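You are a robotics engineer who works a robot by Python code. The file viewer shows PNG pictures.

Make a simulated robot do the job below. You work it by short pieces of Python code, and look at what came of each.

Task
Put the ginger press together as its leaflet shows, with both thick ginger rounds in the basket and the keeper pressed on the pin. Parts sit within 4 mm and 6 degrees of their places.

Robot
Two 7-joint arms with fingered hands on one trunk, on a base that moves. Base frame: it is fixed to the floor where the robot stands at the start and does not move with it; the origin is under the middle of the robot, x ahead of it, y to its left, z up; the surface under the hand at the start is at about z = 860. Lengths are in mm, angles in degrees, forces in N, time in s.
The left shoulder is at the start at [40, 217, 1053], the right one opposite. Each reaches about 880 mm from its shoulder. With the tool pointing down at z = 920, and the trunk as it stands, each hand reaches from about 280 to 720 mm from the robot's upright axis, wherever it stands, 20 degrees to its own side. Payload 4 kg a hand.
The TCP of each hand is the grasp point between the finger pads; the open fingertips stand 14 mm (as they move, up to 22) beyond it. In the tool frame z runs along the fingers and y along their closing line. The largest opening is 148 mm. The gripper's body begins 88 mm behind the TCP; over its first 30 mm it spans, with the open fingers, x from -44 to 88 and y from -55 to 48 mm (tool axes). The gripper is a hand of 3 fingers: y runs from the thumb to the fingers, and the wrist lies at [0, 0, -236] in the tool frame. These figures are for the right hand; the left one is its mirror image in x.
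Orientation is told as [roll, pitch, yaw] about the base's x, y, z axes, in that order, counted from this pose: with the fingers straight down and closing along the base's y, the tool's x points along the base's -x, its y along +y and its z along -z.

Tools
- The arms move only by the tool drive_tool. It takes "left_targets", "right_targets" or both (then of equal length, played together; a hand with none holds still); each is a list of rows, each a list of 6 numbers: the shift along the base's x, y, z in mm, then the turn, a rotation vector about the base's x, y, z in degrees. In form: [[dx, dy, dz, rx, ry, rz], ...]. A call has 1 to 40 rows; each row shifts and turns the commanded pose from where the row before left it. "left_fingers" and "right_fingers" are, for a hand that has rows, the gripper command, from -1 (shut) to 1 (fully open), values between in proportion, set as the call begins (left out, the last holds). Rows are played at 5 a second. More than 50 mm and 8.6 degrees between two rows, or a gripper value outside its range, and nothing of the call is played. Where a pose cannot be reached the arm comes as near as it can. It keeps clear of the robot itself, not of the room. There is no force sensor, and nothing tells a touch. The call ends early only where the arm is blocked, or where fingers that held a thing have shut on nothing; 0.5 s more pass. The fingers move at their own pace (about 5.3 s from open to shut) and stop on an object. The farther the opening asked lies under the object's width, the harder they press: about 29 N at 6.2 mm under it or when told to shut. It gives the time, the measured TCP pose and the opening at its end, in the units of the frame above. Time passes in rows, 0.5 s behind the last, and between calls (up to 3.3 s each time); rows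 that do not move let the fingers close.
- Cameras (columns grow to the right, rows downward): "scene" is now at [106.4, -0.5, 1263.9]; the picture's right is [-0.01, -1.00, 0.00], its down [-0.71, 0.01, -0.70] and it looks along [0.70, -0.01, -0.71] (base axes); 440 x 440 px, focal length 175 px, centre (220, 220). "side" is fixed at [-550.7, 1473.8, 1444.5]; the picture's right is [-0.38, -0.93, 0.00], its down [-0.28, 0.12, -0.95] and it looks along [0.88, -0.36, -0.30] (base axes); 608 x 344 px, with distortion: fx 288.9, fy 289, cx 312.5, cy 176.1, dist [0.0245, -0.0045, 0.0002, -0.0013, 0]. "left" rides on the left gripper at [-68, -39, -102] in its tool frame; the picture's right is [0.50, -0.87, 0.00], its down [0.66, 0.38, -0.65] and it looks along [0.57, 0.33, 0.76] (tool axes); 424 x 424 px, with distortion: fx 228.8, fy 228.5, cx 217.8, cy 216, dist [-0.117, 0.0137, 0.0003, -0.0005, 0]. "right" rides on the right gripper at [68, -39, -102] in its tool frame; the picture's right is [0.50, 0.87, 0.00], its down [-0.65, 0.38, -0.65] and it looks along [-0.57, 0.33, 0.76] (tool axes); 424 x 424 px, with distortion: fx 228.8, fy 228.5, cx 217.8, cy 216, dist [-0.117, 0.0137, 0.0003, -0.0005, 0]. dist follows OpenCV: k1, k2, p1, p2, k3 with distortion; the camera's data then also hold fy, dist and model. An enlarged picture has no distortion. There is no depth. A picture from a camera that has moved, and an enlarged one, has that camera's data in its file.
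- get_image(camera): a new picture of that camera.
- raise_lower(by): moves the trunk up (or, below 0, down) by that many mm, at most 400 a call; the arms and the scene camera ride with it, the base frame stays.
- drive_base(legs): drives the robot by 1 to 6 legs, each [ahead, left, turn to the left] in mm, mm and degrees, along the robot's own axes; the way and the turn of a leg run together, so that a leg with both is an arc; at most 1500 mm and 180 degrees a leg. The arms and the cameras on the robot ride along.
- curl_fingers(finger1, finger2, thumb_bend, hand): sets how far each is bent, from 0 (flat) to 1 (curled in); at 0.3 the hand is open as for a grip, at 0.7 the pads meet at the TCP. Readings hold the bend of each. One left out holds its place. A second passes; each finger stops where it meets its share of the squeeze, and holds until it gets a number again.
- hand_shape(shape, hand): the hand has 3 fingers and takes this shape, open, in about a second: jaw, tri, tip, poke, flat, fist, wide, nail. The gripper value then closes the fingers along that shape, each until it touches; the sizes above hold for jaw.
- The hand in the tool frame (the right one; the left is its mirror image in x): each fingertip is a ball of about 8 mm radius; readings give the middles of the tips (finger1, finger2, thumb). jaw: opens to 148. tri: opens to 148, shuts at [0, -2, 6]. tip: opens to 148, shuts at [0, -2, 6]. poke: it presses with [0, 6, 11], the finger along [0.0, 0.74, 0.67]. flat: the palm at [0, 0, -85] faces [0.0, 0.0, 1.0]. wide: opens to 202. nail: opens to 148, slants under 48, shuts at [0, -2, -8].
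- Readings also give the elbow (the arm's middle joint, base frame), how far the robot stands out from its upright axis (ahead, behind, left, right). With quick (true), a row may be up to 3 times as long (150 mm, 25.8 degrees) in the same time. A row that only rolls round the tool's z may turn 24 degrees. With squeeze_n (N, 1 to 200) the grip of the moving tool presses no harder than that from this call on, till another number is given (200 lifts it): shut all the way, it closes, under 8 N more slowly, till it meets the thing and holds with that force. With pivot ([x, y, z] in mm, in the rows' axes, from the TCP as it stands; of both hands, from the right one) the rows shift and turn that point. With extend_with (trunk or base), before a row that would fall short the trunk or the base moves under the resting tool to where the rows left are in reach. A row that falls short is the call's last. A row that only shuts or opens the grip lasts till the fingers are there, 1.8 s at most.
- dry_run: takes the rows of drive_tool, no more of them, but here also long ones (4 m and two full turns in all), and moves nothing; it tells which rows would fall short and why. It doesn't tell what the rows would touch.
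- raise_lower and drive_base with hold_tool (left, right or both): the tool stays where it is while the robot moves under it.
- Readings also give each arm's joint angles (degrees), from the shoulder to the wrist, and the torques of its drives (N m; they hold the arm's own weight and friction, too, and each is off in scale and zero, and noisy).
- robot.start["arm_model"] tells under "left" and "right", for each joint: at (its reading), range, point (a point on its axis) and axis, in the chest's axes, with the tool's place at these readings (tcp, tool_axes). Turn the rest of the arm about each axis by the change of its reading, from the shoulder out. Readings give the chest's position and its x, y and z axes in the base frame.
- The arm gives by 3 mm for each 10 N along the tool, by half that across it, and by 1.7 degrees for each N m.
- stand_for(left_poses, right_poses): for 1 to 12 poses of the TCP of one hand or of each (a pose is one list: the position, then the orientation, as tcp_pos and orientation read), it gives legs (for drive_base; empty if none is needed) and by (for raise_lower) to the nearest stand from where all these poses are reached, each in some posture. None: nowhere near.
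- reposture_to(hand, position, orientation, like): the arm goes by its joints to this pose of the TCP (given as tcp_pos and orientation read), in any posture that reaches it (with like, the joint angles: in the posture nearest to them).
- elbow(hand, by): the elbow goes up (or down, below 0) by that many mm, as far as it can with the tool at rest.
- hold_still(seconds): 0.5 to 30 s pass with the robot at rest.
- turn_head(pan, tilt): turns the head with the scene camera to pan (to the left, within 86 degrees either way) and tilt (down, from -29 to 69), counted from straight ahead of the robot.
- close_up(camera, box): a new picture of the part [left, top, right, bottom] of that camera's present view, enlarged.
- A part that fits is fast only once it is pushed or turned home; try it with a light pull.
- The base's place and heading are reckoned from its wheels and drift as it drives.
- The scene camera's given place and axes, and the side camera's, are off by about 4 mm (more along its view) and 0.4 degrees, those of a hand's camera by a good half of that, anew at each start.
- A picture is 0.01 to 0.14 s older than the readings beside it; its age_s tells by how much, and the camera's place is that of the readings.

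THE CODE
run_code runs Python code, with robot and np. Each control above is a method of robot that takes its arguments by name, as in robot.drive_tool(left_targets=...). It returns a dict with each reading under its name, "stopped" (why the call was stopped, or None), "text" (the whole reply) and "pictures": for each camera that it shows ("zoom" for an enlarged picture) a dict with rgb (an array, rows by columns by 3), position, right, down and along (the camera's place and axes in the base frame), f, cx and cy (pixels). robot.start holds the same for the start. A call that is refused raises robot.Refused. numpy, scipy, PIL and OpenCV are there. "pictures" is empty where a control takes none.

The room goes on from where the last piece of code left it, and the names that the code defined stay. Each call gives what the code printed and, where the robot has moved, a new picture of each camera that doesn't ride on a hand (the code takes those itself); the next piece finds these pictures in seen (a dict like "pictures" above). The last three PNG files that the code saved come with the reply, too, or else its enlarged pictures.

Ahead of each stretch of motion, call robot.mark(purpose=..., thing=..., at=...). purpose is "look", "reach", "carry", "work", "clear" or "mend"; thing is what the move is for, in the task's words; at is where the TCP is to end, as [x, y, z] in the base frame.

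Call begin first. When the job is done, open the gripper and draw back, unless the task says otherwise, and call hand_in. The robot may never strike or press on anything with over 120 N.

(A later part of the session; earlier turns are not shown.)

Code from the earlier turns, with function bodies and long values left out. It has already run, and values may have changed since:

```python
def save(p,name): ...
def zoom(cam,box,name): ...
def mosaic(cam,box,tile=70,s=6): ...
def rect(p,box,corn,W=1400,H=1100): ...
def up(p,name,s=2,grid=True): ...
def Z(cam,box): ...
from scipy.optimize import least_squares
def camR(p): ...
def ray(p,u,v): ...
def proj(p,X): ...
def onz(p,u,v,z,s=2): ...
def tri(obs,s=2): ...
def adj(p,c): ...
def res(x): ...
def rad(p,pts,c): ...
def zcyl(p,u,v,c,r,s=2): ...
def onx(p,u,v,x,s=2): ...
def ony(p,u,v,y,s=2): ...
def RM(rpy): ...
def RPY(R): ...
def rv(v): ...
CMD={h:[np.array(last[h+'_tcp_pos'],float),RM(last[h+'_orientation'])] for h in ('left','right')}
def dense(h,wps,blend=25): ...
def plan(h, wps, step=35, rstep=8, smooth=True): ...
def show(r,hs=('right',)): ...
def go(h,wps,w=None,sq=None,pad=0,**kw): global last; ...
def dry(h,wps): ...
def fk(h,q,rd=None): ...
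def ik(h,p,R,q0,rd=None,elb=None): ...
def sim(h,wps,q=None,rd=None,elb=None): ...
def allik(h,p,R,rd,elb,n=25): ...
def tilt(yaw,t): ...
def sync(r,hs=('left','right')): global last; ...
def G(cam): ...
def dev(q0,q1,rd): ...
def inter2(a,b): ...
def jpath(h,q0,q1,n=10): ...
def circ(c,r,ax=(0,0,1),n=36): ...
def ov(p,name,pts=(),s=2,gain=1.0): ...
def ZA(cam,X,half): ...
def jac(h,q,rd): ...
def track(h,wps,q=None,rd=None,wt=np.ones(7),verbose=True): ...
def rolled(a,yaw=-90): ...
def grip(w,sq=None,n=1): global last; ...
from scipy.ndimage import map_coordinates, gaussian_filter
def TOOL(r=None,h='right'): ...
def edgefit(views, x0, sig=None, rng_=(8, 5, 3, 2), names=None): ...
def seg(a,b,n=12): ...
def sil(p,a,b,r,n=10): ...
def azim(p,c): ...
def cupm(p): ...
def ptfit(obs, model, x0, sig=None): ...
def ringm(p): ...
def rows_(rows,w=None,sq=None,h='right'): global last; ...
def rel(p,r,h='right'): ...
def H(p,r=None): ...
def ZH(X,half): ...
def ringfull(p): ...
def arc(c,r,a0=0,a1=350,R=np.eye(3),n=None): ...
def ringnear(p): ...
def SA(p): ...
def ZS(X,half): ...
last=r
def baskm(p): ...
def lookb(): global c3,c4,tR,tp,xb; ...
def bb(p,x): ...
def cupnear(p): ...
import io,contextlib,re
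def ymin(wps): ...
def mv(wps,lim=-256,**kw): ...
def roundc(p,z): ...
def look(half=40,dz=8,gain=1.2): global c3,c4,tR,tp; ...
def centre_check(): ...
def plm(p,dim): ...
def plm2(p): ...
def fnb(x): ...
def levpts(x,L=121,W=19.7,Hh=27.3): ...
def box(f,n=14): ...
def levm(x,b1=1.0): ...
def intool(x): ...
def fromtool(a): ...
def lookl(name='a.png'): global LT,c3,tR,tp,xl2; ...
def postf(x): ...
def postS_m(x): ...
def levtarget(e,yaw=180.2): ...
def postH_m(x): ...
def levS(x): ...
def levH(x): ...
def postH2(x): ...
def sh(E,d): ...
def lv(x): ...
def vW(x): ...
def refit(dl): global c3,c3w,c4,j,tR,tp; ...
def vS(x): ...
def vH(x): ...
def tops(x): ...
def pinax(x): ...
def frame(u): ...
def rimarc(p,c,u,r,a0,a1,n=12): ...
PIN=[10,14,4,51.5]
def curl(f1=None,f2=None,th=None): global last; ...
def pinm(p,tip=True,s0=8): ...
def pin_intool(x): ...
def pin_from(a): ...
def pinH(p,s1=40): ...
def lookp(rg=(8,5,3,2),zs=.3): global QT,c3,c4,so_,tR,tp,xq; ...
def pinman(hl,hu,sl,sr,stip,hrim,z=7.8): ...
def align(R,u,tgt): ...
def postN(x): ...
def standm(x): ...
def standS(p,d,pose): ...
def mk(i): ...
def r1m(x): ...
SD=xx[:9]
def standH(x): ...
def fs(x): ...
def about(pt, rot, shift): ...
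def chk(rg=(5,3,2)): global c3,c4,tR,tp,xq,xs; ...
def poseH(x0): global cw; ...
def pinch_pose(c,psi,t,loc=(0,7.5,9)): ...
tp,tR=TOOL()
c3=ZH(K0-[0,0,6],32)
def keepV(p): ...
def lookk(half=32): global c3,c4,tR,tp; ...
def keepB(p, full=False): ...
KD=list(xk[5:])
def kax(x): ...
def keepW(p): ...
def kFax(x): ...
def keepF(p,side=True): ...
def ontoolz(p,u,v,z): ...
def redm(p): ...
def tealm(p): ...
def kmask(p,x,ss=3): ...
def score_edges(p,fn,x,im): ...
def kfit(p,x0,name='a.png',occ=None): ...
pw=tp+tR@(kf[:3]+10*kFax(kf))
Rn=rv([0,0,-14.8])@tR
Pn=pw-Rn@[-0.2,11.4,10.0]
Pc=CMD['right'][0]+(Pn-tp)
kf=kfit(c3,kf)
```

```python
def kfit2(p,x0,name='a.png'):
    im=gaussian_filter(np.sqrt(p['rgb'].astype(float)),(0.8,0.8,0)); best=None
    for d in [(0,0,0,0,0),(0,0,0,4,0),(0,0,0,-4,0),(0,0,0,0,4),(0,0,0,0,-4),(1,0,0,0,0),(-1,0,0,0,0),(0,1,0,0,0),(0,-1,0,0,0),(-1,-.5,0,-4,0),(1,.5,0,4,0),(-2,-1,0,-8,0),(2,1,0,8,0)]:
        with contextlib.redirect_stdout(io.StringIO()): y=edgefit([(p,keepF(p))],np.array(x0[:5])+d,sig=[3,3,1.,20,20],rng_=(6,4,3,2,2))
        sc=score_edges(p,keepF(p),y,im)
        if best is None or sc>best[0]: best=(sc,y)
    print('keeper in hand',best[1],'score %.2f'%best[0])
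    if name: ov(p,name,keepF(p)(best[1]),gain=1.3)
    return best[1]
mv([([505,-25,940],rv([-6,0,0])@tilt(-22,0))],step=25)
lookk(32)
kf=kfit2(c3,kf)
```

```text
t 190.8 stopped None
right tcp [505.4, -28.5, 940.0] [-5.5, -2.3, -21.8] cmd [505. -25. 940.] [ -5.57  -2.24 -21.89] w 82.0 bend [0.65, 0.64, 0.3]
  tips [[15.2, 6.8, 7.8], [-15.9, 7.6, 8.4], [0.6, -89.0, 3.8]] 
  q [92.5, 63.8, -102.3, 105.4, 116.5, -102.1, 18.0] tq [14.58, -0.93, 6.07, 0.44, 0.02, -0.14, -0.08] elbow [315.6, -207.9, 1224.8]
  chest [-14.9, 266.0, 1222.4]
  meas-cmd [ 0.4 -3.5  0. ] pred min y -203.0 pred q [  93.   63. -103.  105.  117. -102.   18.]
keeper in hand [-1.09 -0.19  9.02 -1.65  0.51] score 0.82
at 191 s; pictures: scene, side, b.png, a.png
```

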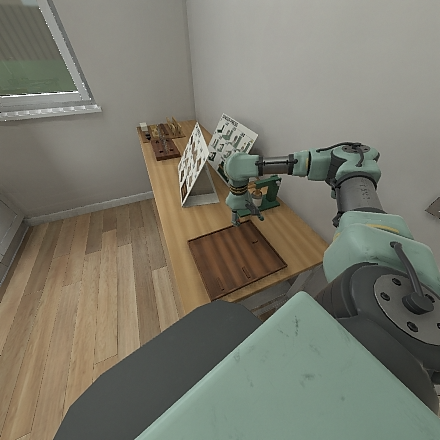

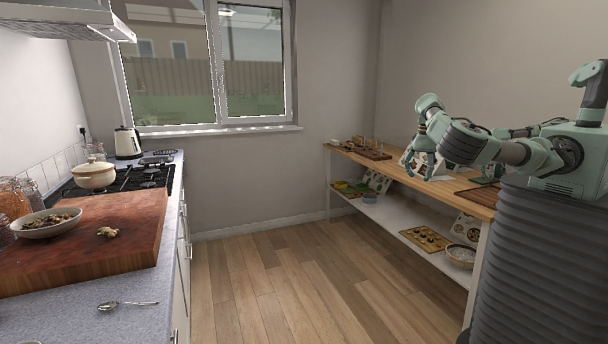

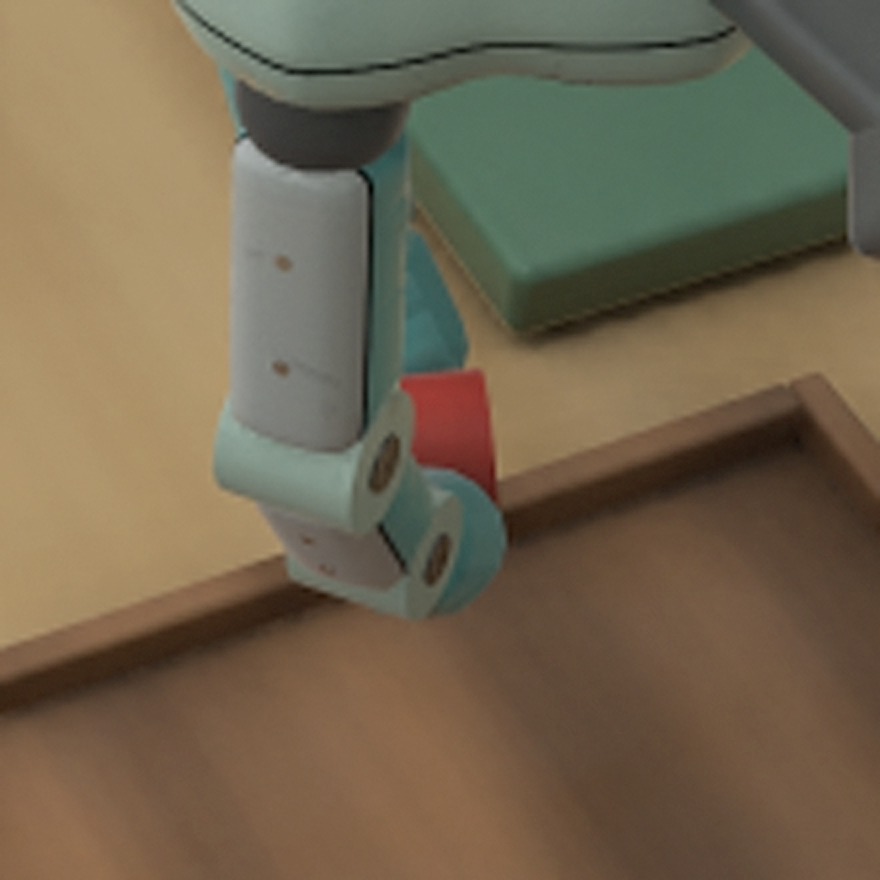

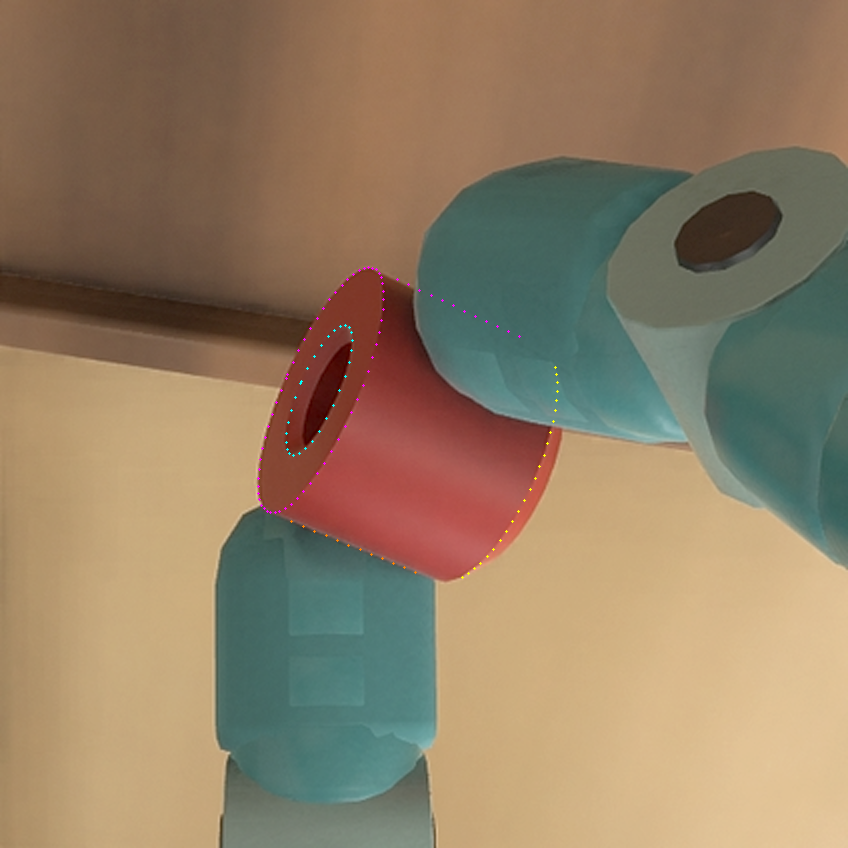

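```python
Rp=rv([-30,0,0])@tilt(-89.8,0)@rv([0,0,1.0])
mv([([535,-75,1032],rv([-15,0,0])@tilt(-48,0)),([615,-190,1044],rv([-25,0,0])@tilt(-74,0)),([668,-252,1034],Rp,28),([671,-260,1016],Rp,12)])
tp,tR=TOOL(); c3=ZH(tp+tR@[0,8,8],32); kf=kfit2(c3,kf)
h1=ZH([640,-274,990],55); ov(h1,'b.png',gain=1.3)
s1=ZS([640,-274,995],70); ov(s1,'c.png',gain=1.3)
print(SD,PIN)
```

```text
t 194.3 stopped None
right tcp [673.3, -261.5, 1015.4] [0.4, -30.2, -90.6] cmd [ 671. -260. 1016.] [  0.46 -30.   -90.92] w 82.0 bend [0.65, 0.64, 0.3]
  tips [[15.2, 6.8, 7.8], [-15.9, 7.6, 8.4], [0.6, -89.0, 3.8]] 
  q [94.3, 44.3, -106.3, 31.8, 104.9, -103.1, 33.9] tq [18.98, -0.25, 2.35, -0.78, -0.51, -0.15, -0.1] elbow [389.1, -108.8, 1238.9]
  chest [-12.5, 266.2, 1222.8]
  meas-cmd [ 2.3 -1.5 -0.6] pred min y -207.0 pred q [  94.   43. -108.   29.  106. -102.   32.]
keeper in hand [-1.25 -0.09  9.2  -1.74  0.47] score 0.85
[ 18.52  11.04  15.76  19.91  16.94  14.71   4.86 113.76  85.13] [10, 14, 4, 51.5]
at 194 s; pictures: scene, side, a.png, b.png, c.png
```

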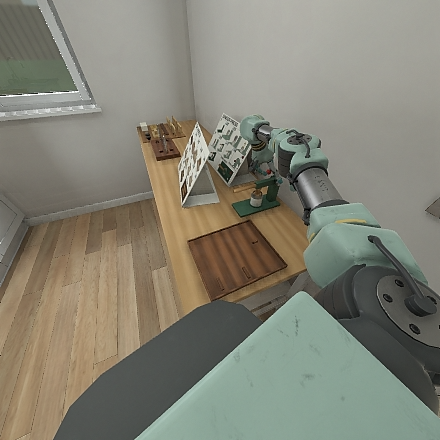

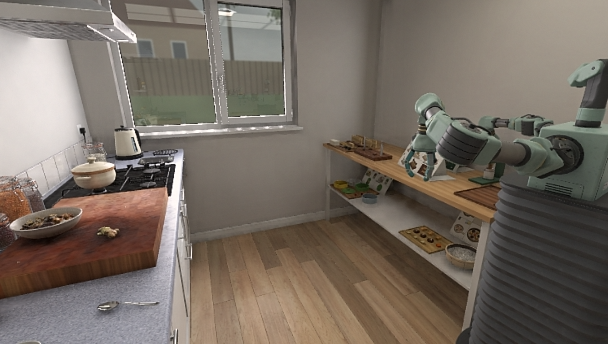

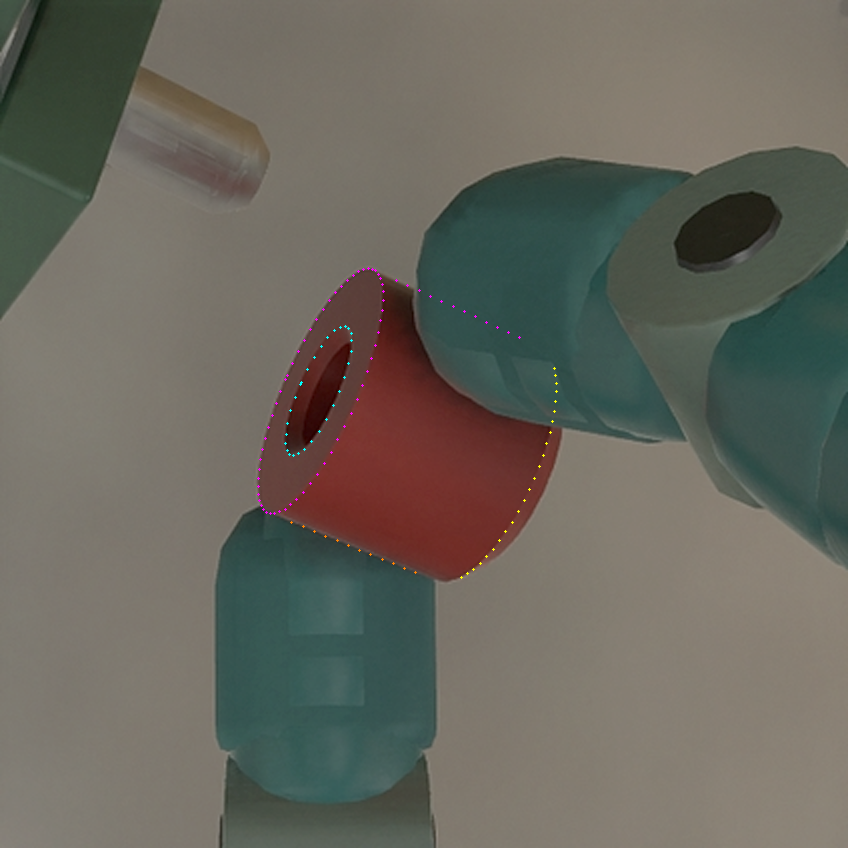

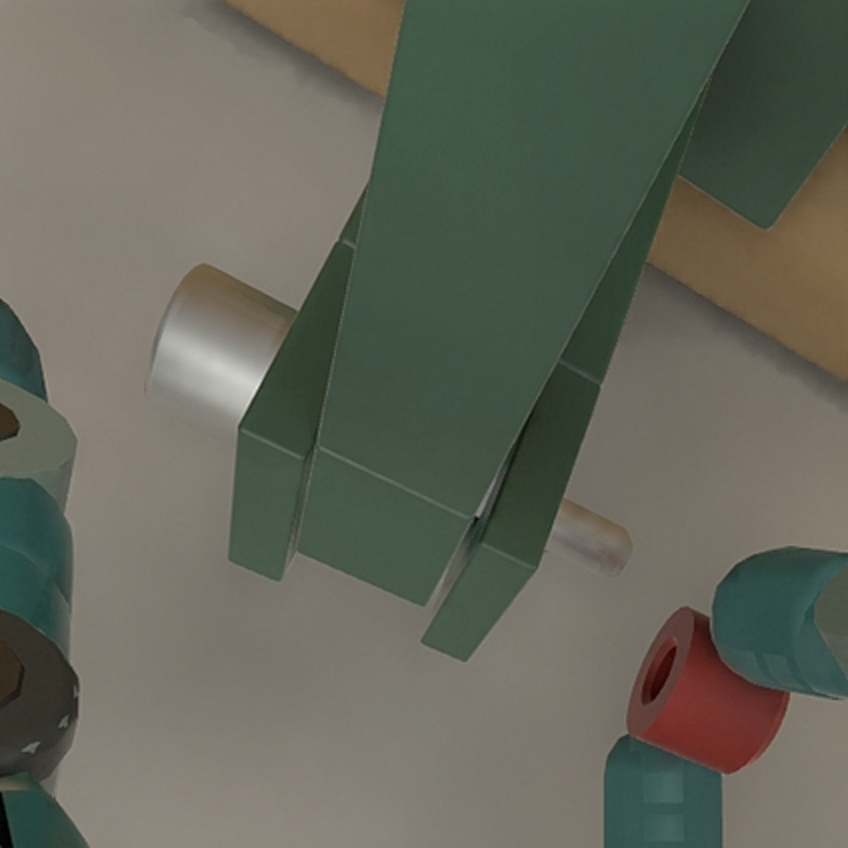

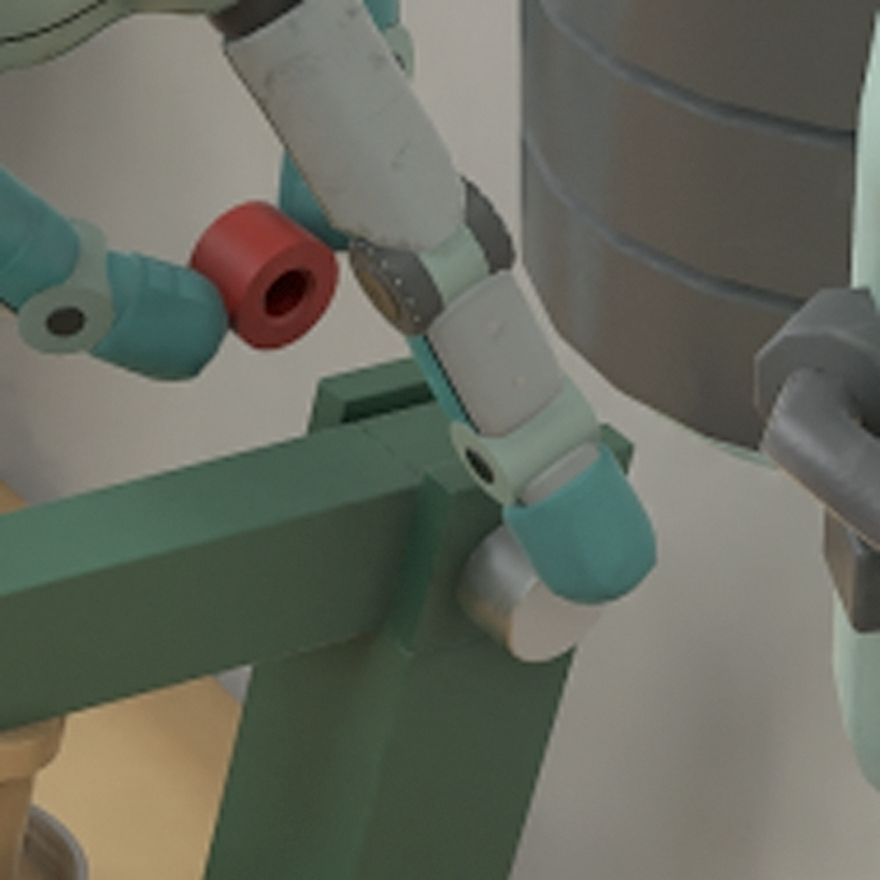

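```python
def postT(p):
    def fn(x):
        f=postf(x); xo,xi,yl,yr,zt,zf,rh=SD[:7]
        E=[seg(f(a,yl,zt),f(a,-yr,zt)) for a in (-xo,xi,xo)]+[seg(f(s*xo,b,zt),f(s*xi,b,zt),6) for s in(-1,1) for b in (yl,-yr)]
        E+=[seg(f(-xo,yl,zt),f(-xo,yl,-22),16),seg(f(xo,yl,zt),f(xo,yl,-45),20),seg(f(xi,yl,zt),f(xi,yl,-10),12),seg(f(xo,yl,-zf),f(xi,yl,-zf),6)]
        return E
    return fn
def pinT(p):
    def fn(x):
        rh,lh,rs,ls=PIN; u=pinax(x); c=np.array(x[:3])
        return sil(p,c-(lh-1)*u,c-3*u,rh,10)+sil(p,c+40.5*u,c+(ls-3)*u,rs,10)+[rimarc(p,c-(lh-.3)*u,u,rh-.3,-70,70),rimarc(p,c+ls*u,u,2.8,-70,70,6)]
    return fn
xo,xi,yl,yr,zt=SD[:5]
pts=np.array([[-xo,yl,zt],[-xo,-yr,zt],[xo,yl,zt],[xo,-yr,zt],[xi,-yr,zt],[xi,yl,zt],[xo,yl,-SD[5]]]); uv=np.array([[239,427],[229,561],[537,567],[466,661],[421,643],[484,542],[601,384]])/2
so=least_squares(lambda x:(proj(h1,x+pts)-uv).ravel(),[632,-274,990]); print(so.x,so.fun)
xP=edgefit([(h1,postT(h1))],np.r_[so.x,0.2],rng_=(3,2,2))
xN=edgefit([(h1,pinT(h1))],np.r_[xP[:3]+[-18.5,0,-0.8],xP[3],0],sig=[2,.5,.5,1,1],rng_=(4,3,2))
ov(h1,'a.png',postT(h1)(xP)+pinT(h1)(xN),gain=1.3)
tip=xN[:3]+51.5*pinax(xN); mouth=tp+tR@kf[:3]; print('tip',tip,'mouth',mouth,'d',mouth-tip,'keeper axis',tR@kFax(kf),'mouth-post',mouth-xP[:3])
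def postS2(x):
    f=postf(x); xo,xi,yl,yr,zt,zf,rh=SD[:7]
    return [seg(f(xo,yl,zt),f(xo,0,zt),10),seg(f(xo,yl,zt),f(xo,yl,zt-7),6),seg(f(xo,yl,-32),f(xo,yl,-65),14),seg(f(-xo,-yr,-22),f(-xo,-yr,-62),16),seg(f(-xo,yl,-16),f(-xo,yl,-55),14),seg(f(-xo,-yr,zt),f(-xo,-yr,zt-4),4),seg(f(-xo,-yr,zt),f(-xi,-yr,zt),5),seg(f(xi,10,zt),f(xi,-3,zt),8)]
xS=edgefit([(s1,postS2)],np.r_[xP[:3],0.2],sig=[.05,3,3,.05],rng_=(8,5,3,2))
ks=edgefit([(s1,keepF(s1))],kf,sig=[3,.05,3,.5,.5],rng_=(8,5,3,2))
ov(s1,'b.png',postS2(xS)+keepF(s1)(ks),gain=1.3)
print('scene mouth-post',tp+tR@ks[:3]-xS[:3])
```

```text
[ 632.33 -274.62  989.69] [ 0.66  0.33  0.34 -1.05 -0.66  1.17 -0.03  0.32  0.12 -0.4  -1.6   0.5   1.31 -1.17]
fit [ 632.18 -274.02  990.06    0.1 ] med res 0.50 n 113
fit [ 613.57 -273.98  989.64    0.23   -0.2 ] med res 0.21 n 55
tip [ 665.07 -273.77  989.45] mouth [ 673.21 -267.21 1008.07] d [ 8.14  6.56 18.62] keeper axis [ 1.    0.02 -0.02] mouth-post [41.04  6.81 18.01]
fit [ 632.18 -273.4   990.07    0.2 ] med res 0.25 n 76
fit [-0.8  -0.09  8.62 -1.82 -0.1 ] med res 0.25 n 124
scene mouth-post [41.04  6.87 18.28]
at 194 s; pictures: a.png, b.png
```

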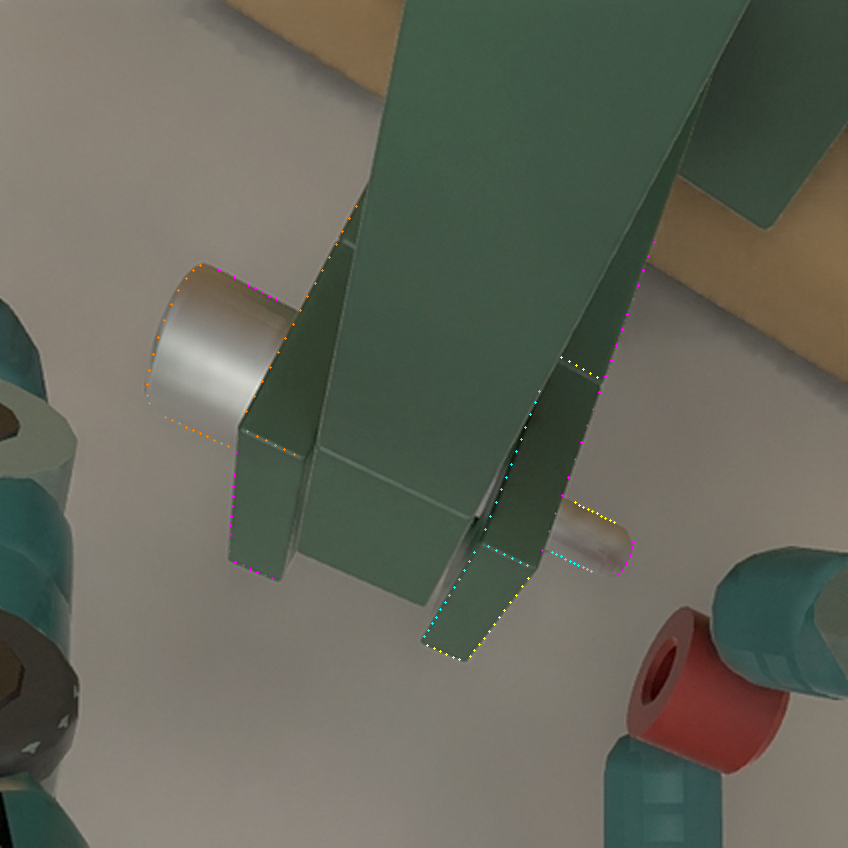

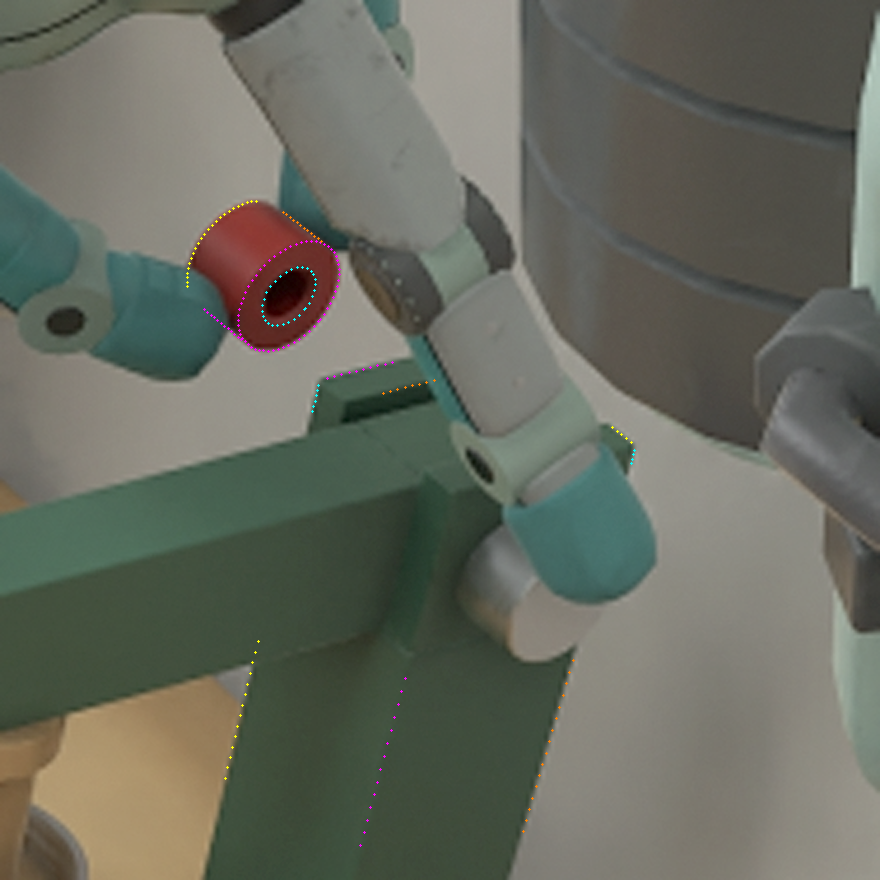

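```python
def meas(names=('a.png','b.png','c.png'),dpin=0):
    global tp,tR,c3,kf,h1,xP,xN,s1,tip,mouth
    tp,tR=TOOL(); c3=ZH(tp+tR@[0,0,8],32); kf=kfit2(c3,kf,names[0]); h1=ZH([635,-274,990],60)
    with contextlib.redirect_stdout(io.StringIO()):
        x0=xP.copy(); xP=edgefit([(h1,postT(h1))],x0,sig=[2,2,2,.3],rng_=(8,5,3,2,2))
        xN=edgefit([(h1,pinT(h1))],np.r_[xP[:3]+[xN[0]-x0[0]+dpin,0,-0.6],xP[3],0],sig=[3,.5,.5,1,1],rng_=(6,4,3,2))
    ov(h1,names[1],postT(h1)(xP)+pinT(h1)(xN),gain=1.3)
    tip=xN[:3]+51.5*pinax(xN); mouth=tp+tR@kf[:3]
    th=tp+tR@last['right_fingertips'][2]
    print('post',xP,'head gap %.1f'%(xP[0]-18.52-xN[0]),'pin',xN[3:],'\nmouth-tip',mouth-tip,'mouth-post',mouth-xP[:3]-[18.52,0,0],'axis deg',np.degrees(tR@kFax(kf))[1:],'\nthumb-headback',th-(xN[:3]-14*pinax(xN)),'tq',last['right_joint torques'])
    s1=ZS([635,-274,995],60); ov(s1,names[2],gain=1.3)
rows_([[-2,-3,-8],[-2,-2.4,-7],[-1.5,-1.2,-3.7]])
meas()
```

```text
t 196.1 stopped None
right tcp [665.8, -267.5, 996.9] [0.4, -30.1, -90.6] cmd [ 665.5 -266.6  997.3] [  0.46 -30.   -90.92] w 81.9 bend [0.65, 0.64, 0.3]
  tips [[15.2, 6.8, 7.8], [-15.9, 7.6, 8.4], [0.6, -89.0, 3.8]] 
  q [92.9, 46.8, -106.2, 36.0, 103.8, -101.4, 35.7] tq [18.84, -0.3, 2.66, -0.76, -0.4, -0.28, -0.1] elbow [383.5, -119.3, 1228.6]
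  chest [-12.7, 266.0, 1222.8]
keeper in hand [-1.18 -0.13  9.14 -1.76  0.35] score 0.80
post [ 632.3  -273.14  990.83    0.09] head gap -0.3 pin [2.11 0.71] 
mouth-tip [ 0.16 -2.26 -1.75] mouth-post [14.86  0.04 -1.25] axis deg [ 0.95 -0.84] 
thumb-headback [-23.25   4.98   2.25] tq [18.84, -0.3, 2.66, -0.76, -0.4, -0.28, -0.1]
at 196 s; pictures: scene, side, a.png, b.png, c.png
```

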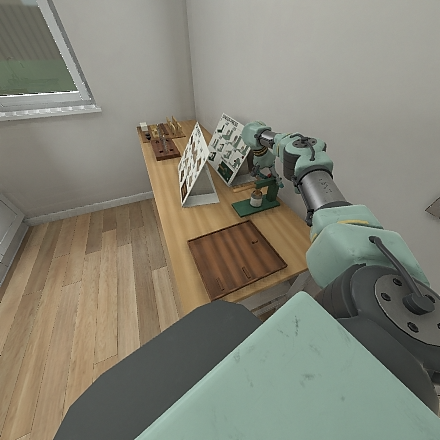

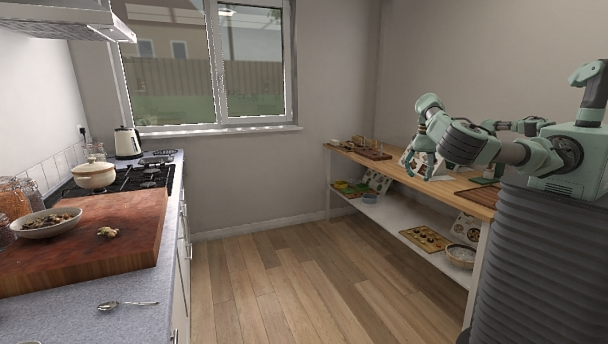

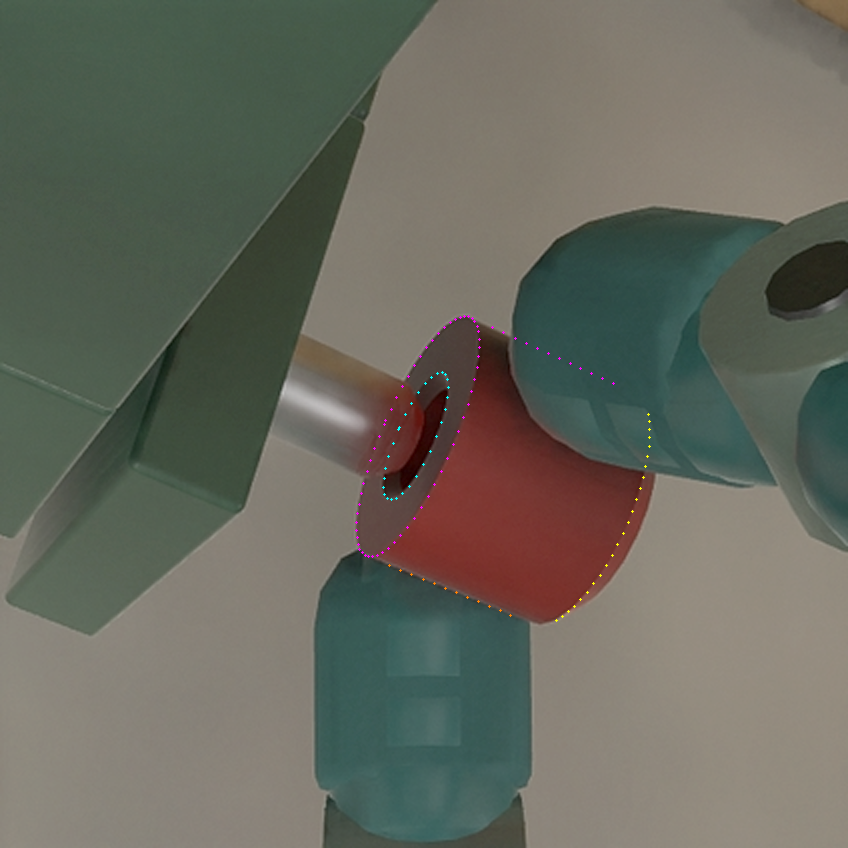

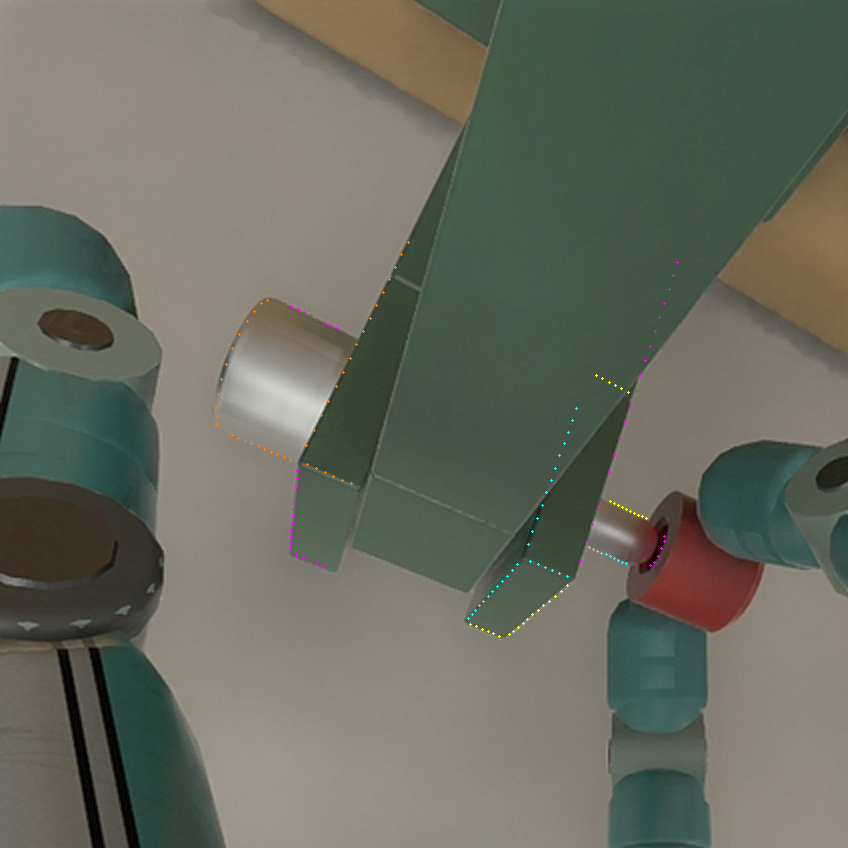

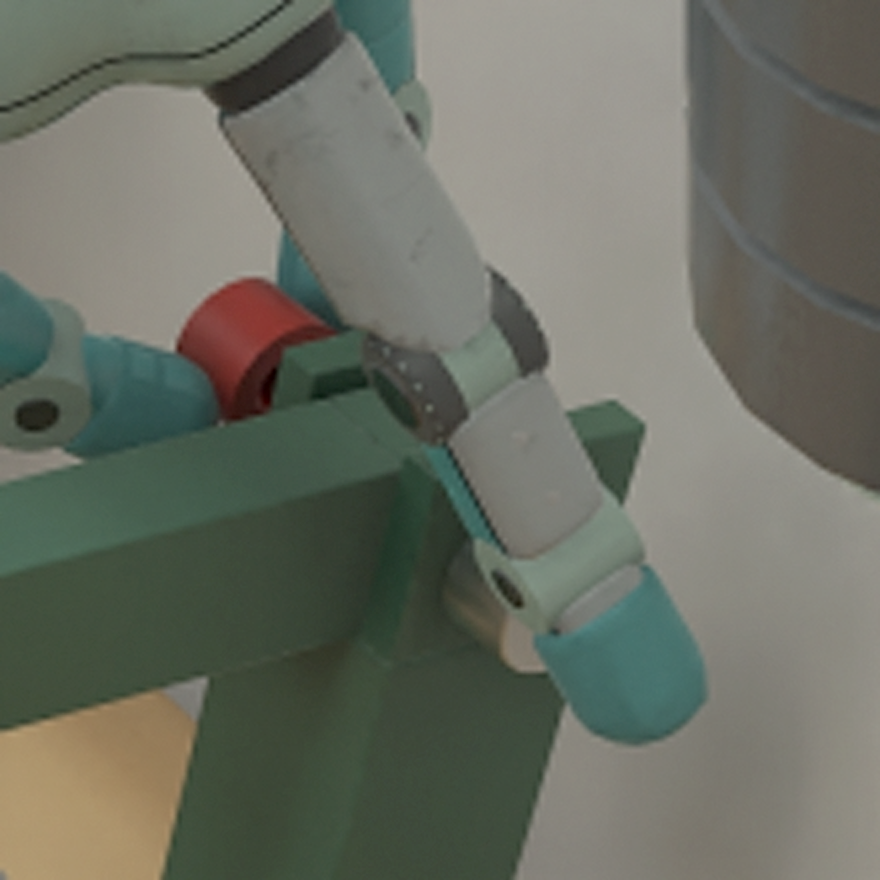

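```python
def postT(p):
    def fn(x):
        f=postf(x); xo,xi,yl,yr,zt,zf,rh=SD[:7]
        E=[seg(f(a,yl,zt),f(a,-yr,zt)) for a in (-xo,-xi,xi,xo)]+[seg(f(s*xo,b,zt),f(s*xi,b,zt),6) for s in(-1,1) for b in (yl,-yr)]
        E+=[seg(f(-xo,yl,zt),f(-xo,yl,-35),20),seg(f(xo,yl,zt),f(xo,yl,-4),14)]
        return E
    return fn
def pinT(p):
    def fn(x):
        rh,lh,rs,ls=PIN; u=pinax(x); c=np.array(x[:3])
        return sil(p,c-(lh-1)*u,c-3*u,rh,10)+[rimarc(p,c-(lh-.3)*u,u,rh-.3,-70,70)]
    return fn
def postS2(x):
    f=postf(x); xo,xi,yl,yr,zt,zf,rh=SD[:7]
    return [seg(f(xo,yl,zt),f(xo,5,zt),10),seg(f(xo,yl,zt),f(xo,yl,zt-7),6),seg(f(xo,yl,-35),f(xo,yl,-60),14),seg(f(-xo,-yr,-24),f(-xo,-yr,-50),16),seg(f(-xo,yl,-16),f(-xo,yl,-45),14),seg(f(-xo,-yr,zt),f(-xo,-yr,zt-9),6),seg(f(-xo,-yr,zt),f(-xi,-yr,zt),5),seg(f(-xi,-yr,zt),f(-xi,-yr+6,zt),5)]
def keepS(p):
    def fn(x):
        r,r2,ch,h=KD; c=tp+tR@x[:3]; u=tR@kFax(x)
        return [rimarc(p,c,u,r,-45,45,16),rimarc(p,c+(h-ch)*u,u,r,-40,40,16)]+sil(p,c+1*u,c+(h-ch-1)*u,r,10)[1:]
    return fn
def scchk(name='c.png'):
    with contextlib.redirect_stdout(io.StringIO()):
        xS=edgefit([(s1,postS2)],np.r_[xP[:3],0.2],sig=[.05,3,3,.05],rng_=(8,5,3,2))
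        ks=edgefit([(s1,keepS(s1))],kf,sig=[3,.02,3,.1,.1],rng_=(8,5,3,2))
    ov(s1,name,postS2(xS)+keepS(s1)(ks),gain=1.3); print('scene mouth-post',tp+tR@ks[:3]-xS[:3]-[18.52,0,0])
meas(); scchk()
```

```text
keeper in hand [-1.15 -0.14  9.11 -1.77  0.34] score 0.80
post [ 632.32 -273.06  990.81    0.22] head gap 0.2 pin [ 0.19 -0.72] 
mouth-tip [0.56 0.28 0.02] mouth-post [14.82 -0.   -1.22] axis deg [ 0.96 -0.84] 
thumb-headback [-22.79   5.29   2.37] tq [18.84, -0.3, 2.66, -0.76, -0.4, -0.28, -0.1]
scene mouth-post [14.82  0.15 -0.95]
at 196 s; pictures: a.png, b.png, c.png
```

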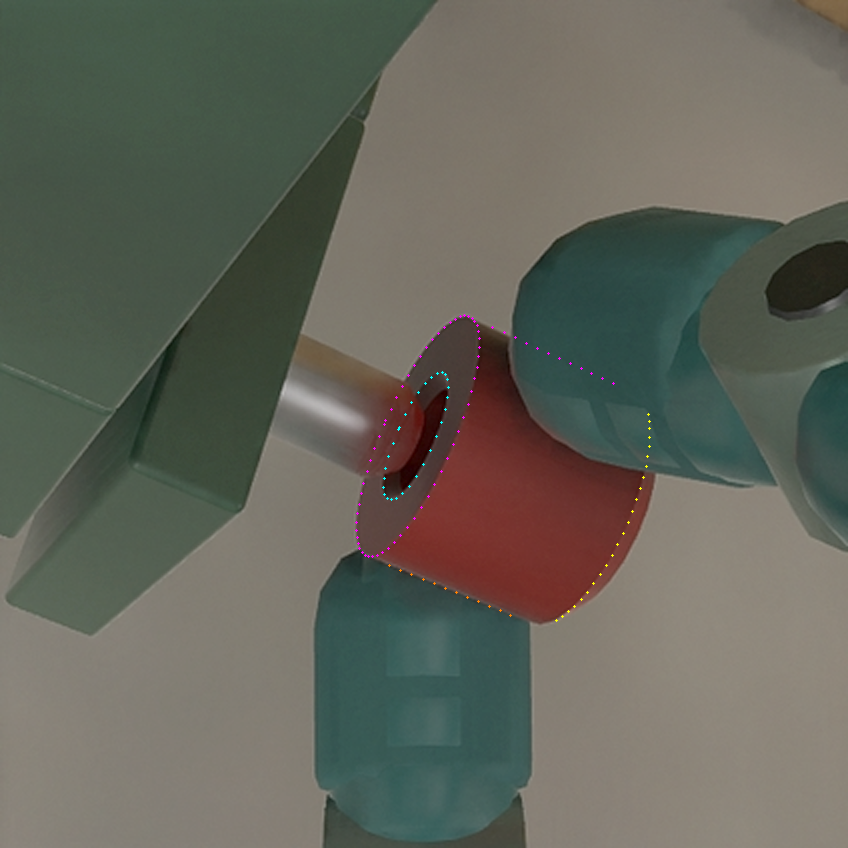

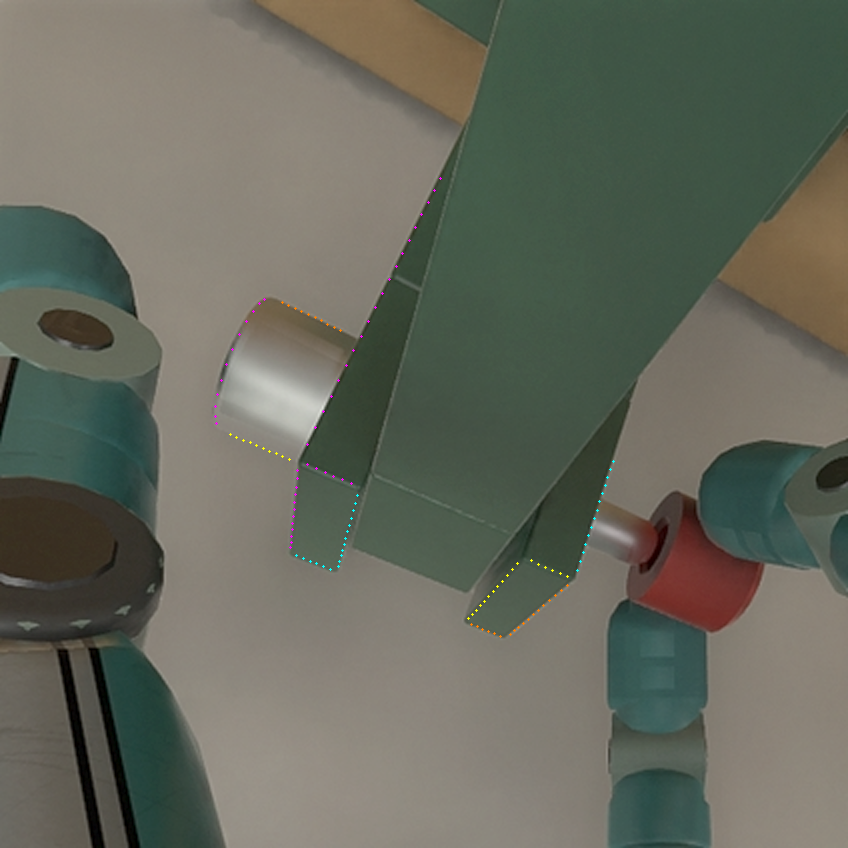

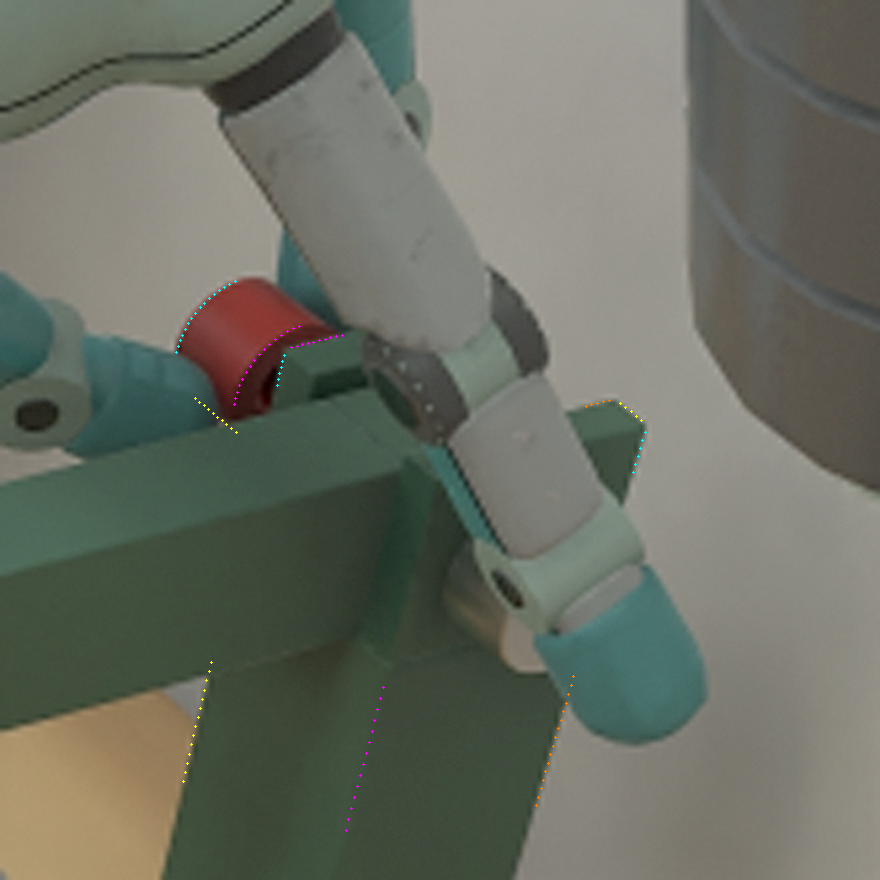

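```python
robot.mark(purpose='work',thing='keeper',at=[653,-266.6,998])
rows_([[-1,0,0.5],[-2,0,0.1],[-2,0,0],[-2,0,0],[-2,0,0]])
meas(); scchk()
```

```text
t 197.6 stopped None
right tcp [657.3, -267.3, 997.5] [0.4, -30.1, -90.6] cmd [ 656.5 -266.6  997.9] [  0.46 -30.   -90.92] w 82.0 bend [0.65, 0.64, 0.3]
  tips [[15.2, 6.8, 7.8], [-15.9, 7.6, 8.4], [0.6, -89.0, 3.8]] 
  q [95.0, 49.1, -109.9, 41.6, 105.6, -101.5, 38.9] tq [17.56, -0.61, 3.55, -1.26, -0.47, -0.27, -0.17] elbow [375.4, -134.9, 1235.2]
  chest [-14.1, 266.0, 1224.1]
keeper in hand [-1.23 -0.03  9.36 -2.05 -0.69] score 0.77
post [ 631.72 -273.12  989.74    0.43] head gap 0.2 pin [ 0.52 -0.87] 
mouth-tip [-7.24  0.08  1.8 ] mouth-post [7.04 0.06 0.28] axis deg [ 1.73 -0.08] 
thumb-headback [-30.71   5.67   4.16] tq [17.56, -0.61, 3.55, -1.26, -0.47, -0.27, -0.17]
scene mouth-post [7.03 0.48 0.68]
at 198 s; pictures: scene, side, a.png, b.png, c.png
```

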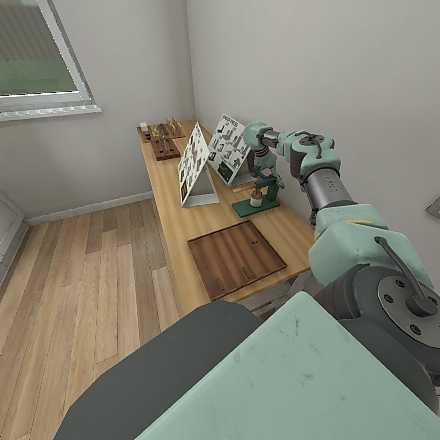

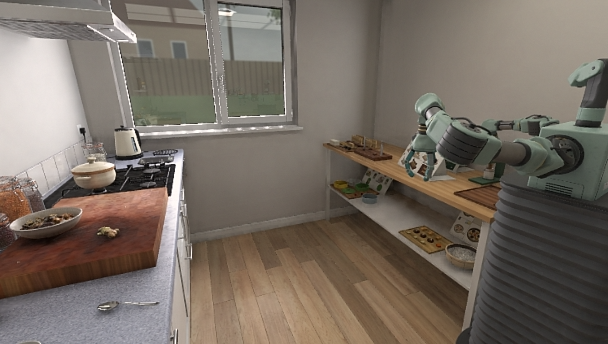

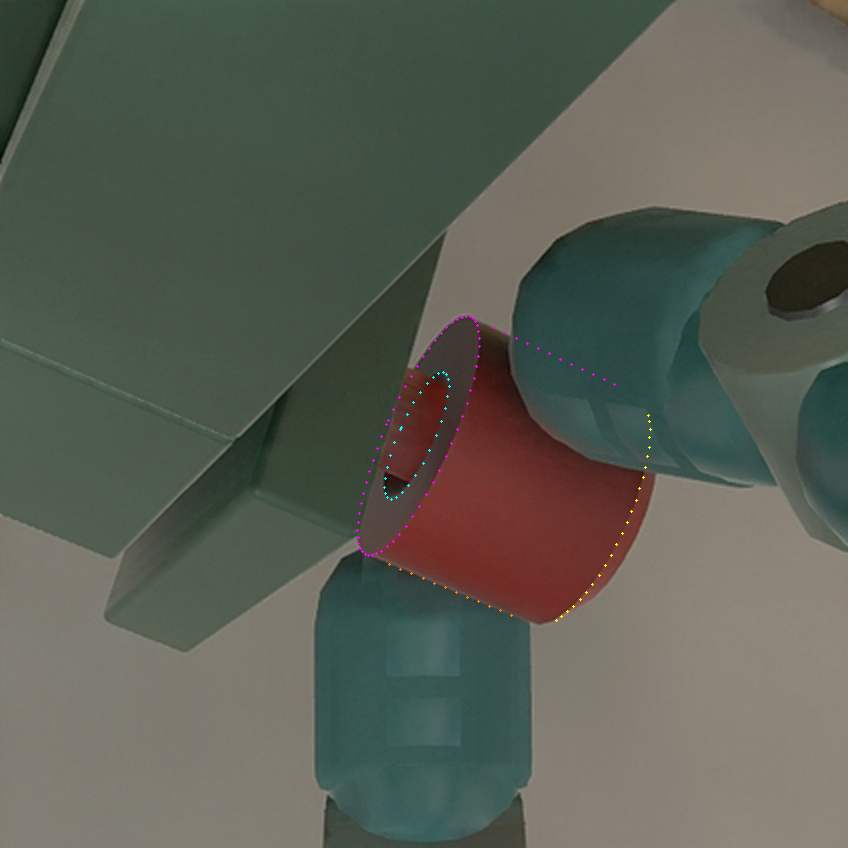

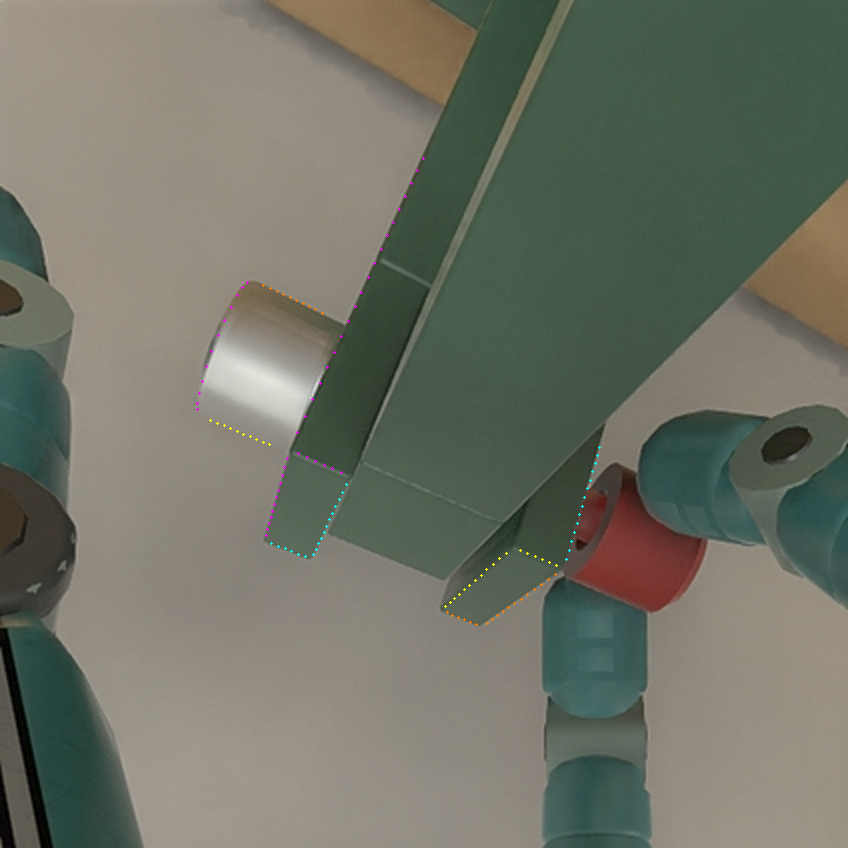

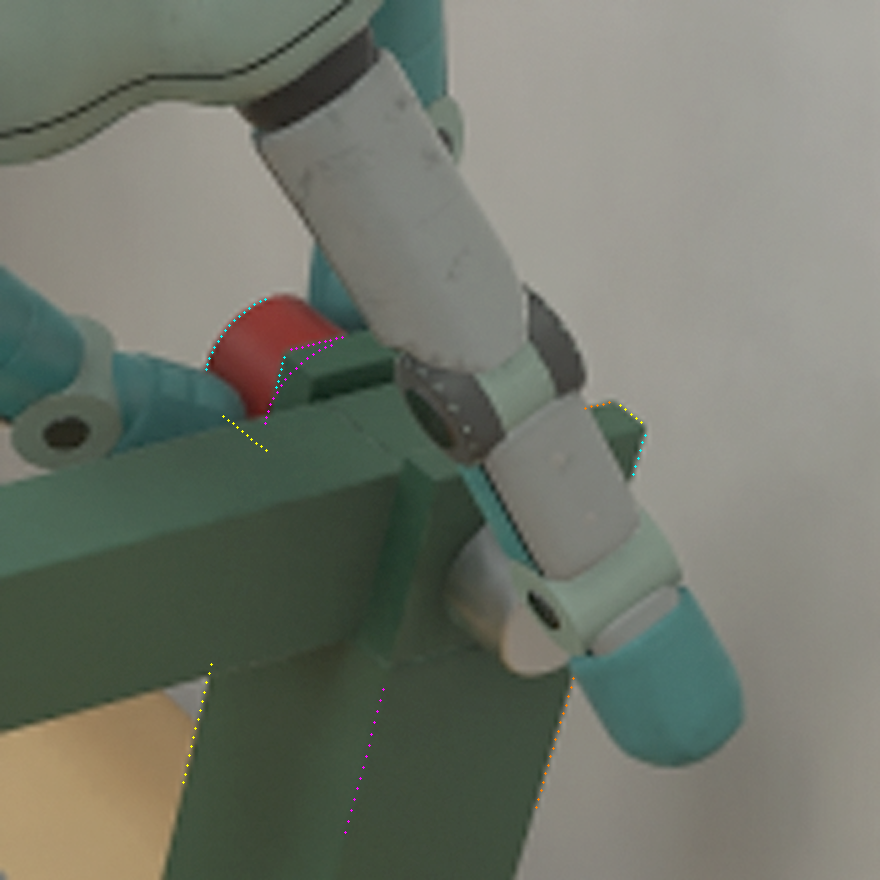

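```python
rows_([[-1.7,-0.1,-0.4],[-1.7,-0.1,-0.3],[-1.6,0,0]])
meas()
```

```text
t 198.6 stopped None
right tcp [652.5, -268.5, 997.2] [0.5, -30.1, -90.6] cmd [ 651.5 -266.8  997.2] [  0.46 -30.   -90.92] w 82.0 bend [0.65, 0.64, 0.3]
  tips [[15.2, 6.8, 7.8], [-15.9, 7.6, 8.4], [0.6, -89.0, 3.8]] 
  q [95.6, 50.7, -110.2, 45.0, 105.4, -102.0, 40.9] tq [18.07, -0.88, 3.35, -0.82, -0.37, -0.33, -0.12] elbow [365.4, -142.9, 1241.6]
  chest [-14.1, 265.9, 1224.1]
keeper in hand [-1.55  0.19  9.89  1.76  3.59] score 0.43
post [ 632.3  -273.64  990.19    0.51] head gap 2.1 pin [ 0.55 -0.74] 
mouth-tip [-10.44  -0.66   0.72] mouth-post [ 1.89 -1.16 -0.76] axis deg [-3.67 -1.79] 
thumb-headback [-34.14   5.43   3.39] tq [18.07, -0.88, 3.35, -0.82, -0.37, -0.33, -0.12]
at 199 s; pictures: scene, side, a.png, b.png, c.png
```

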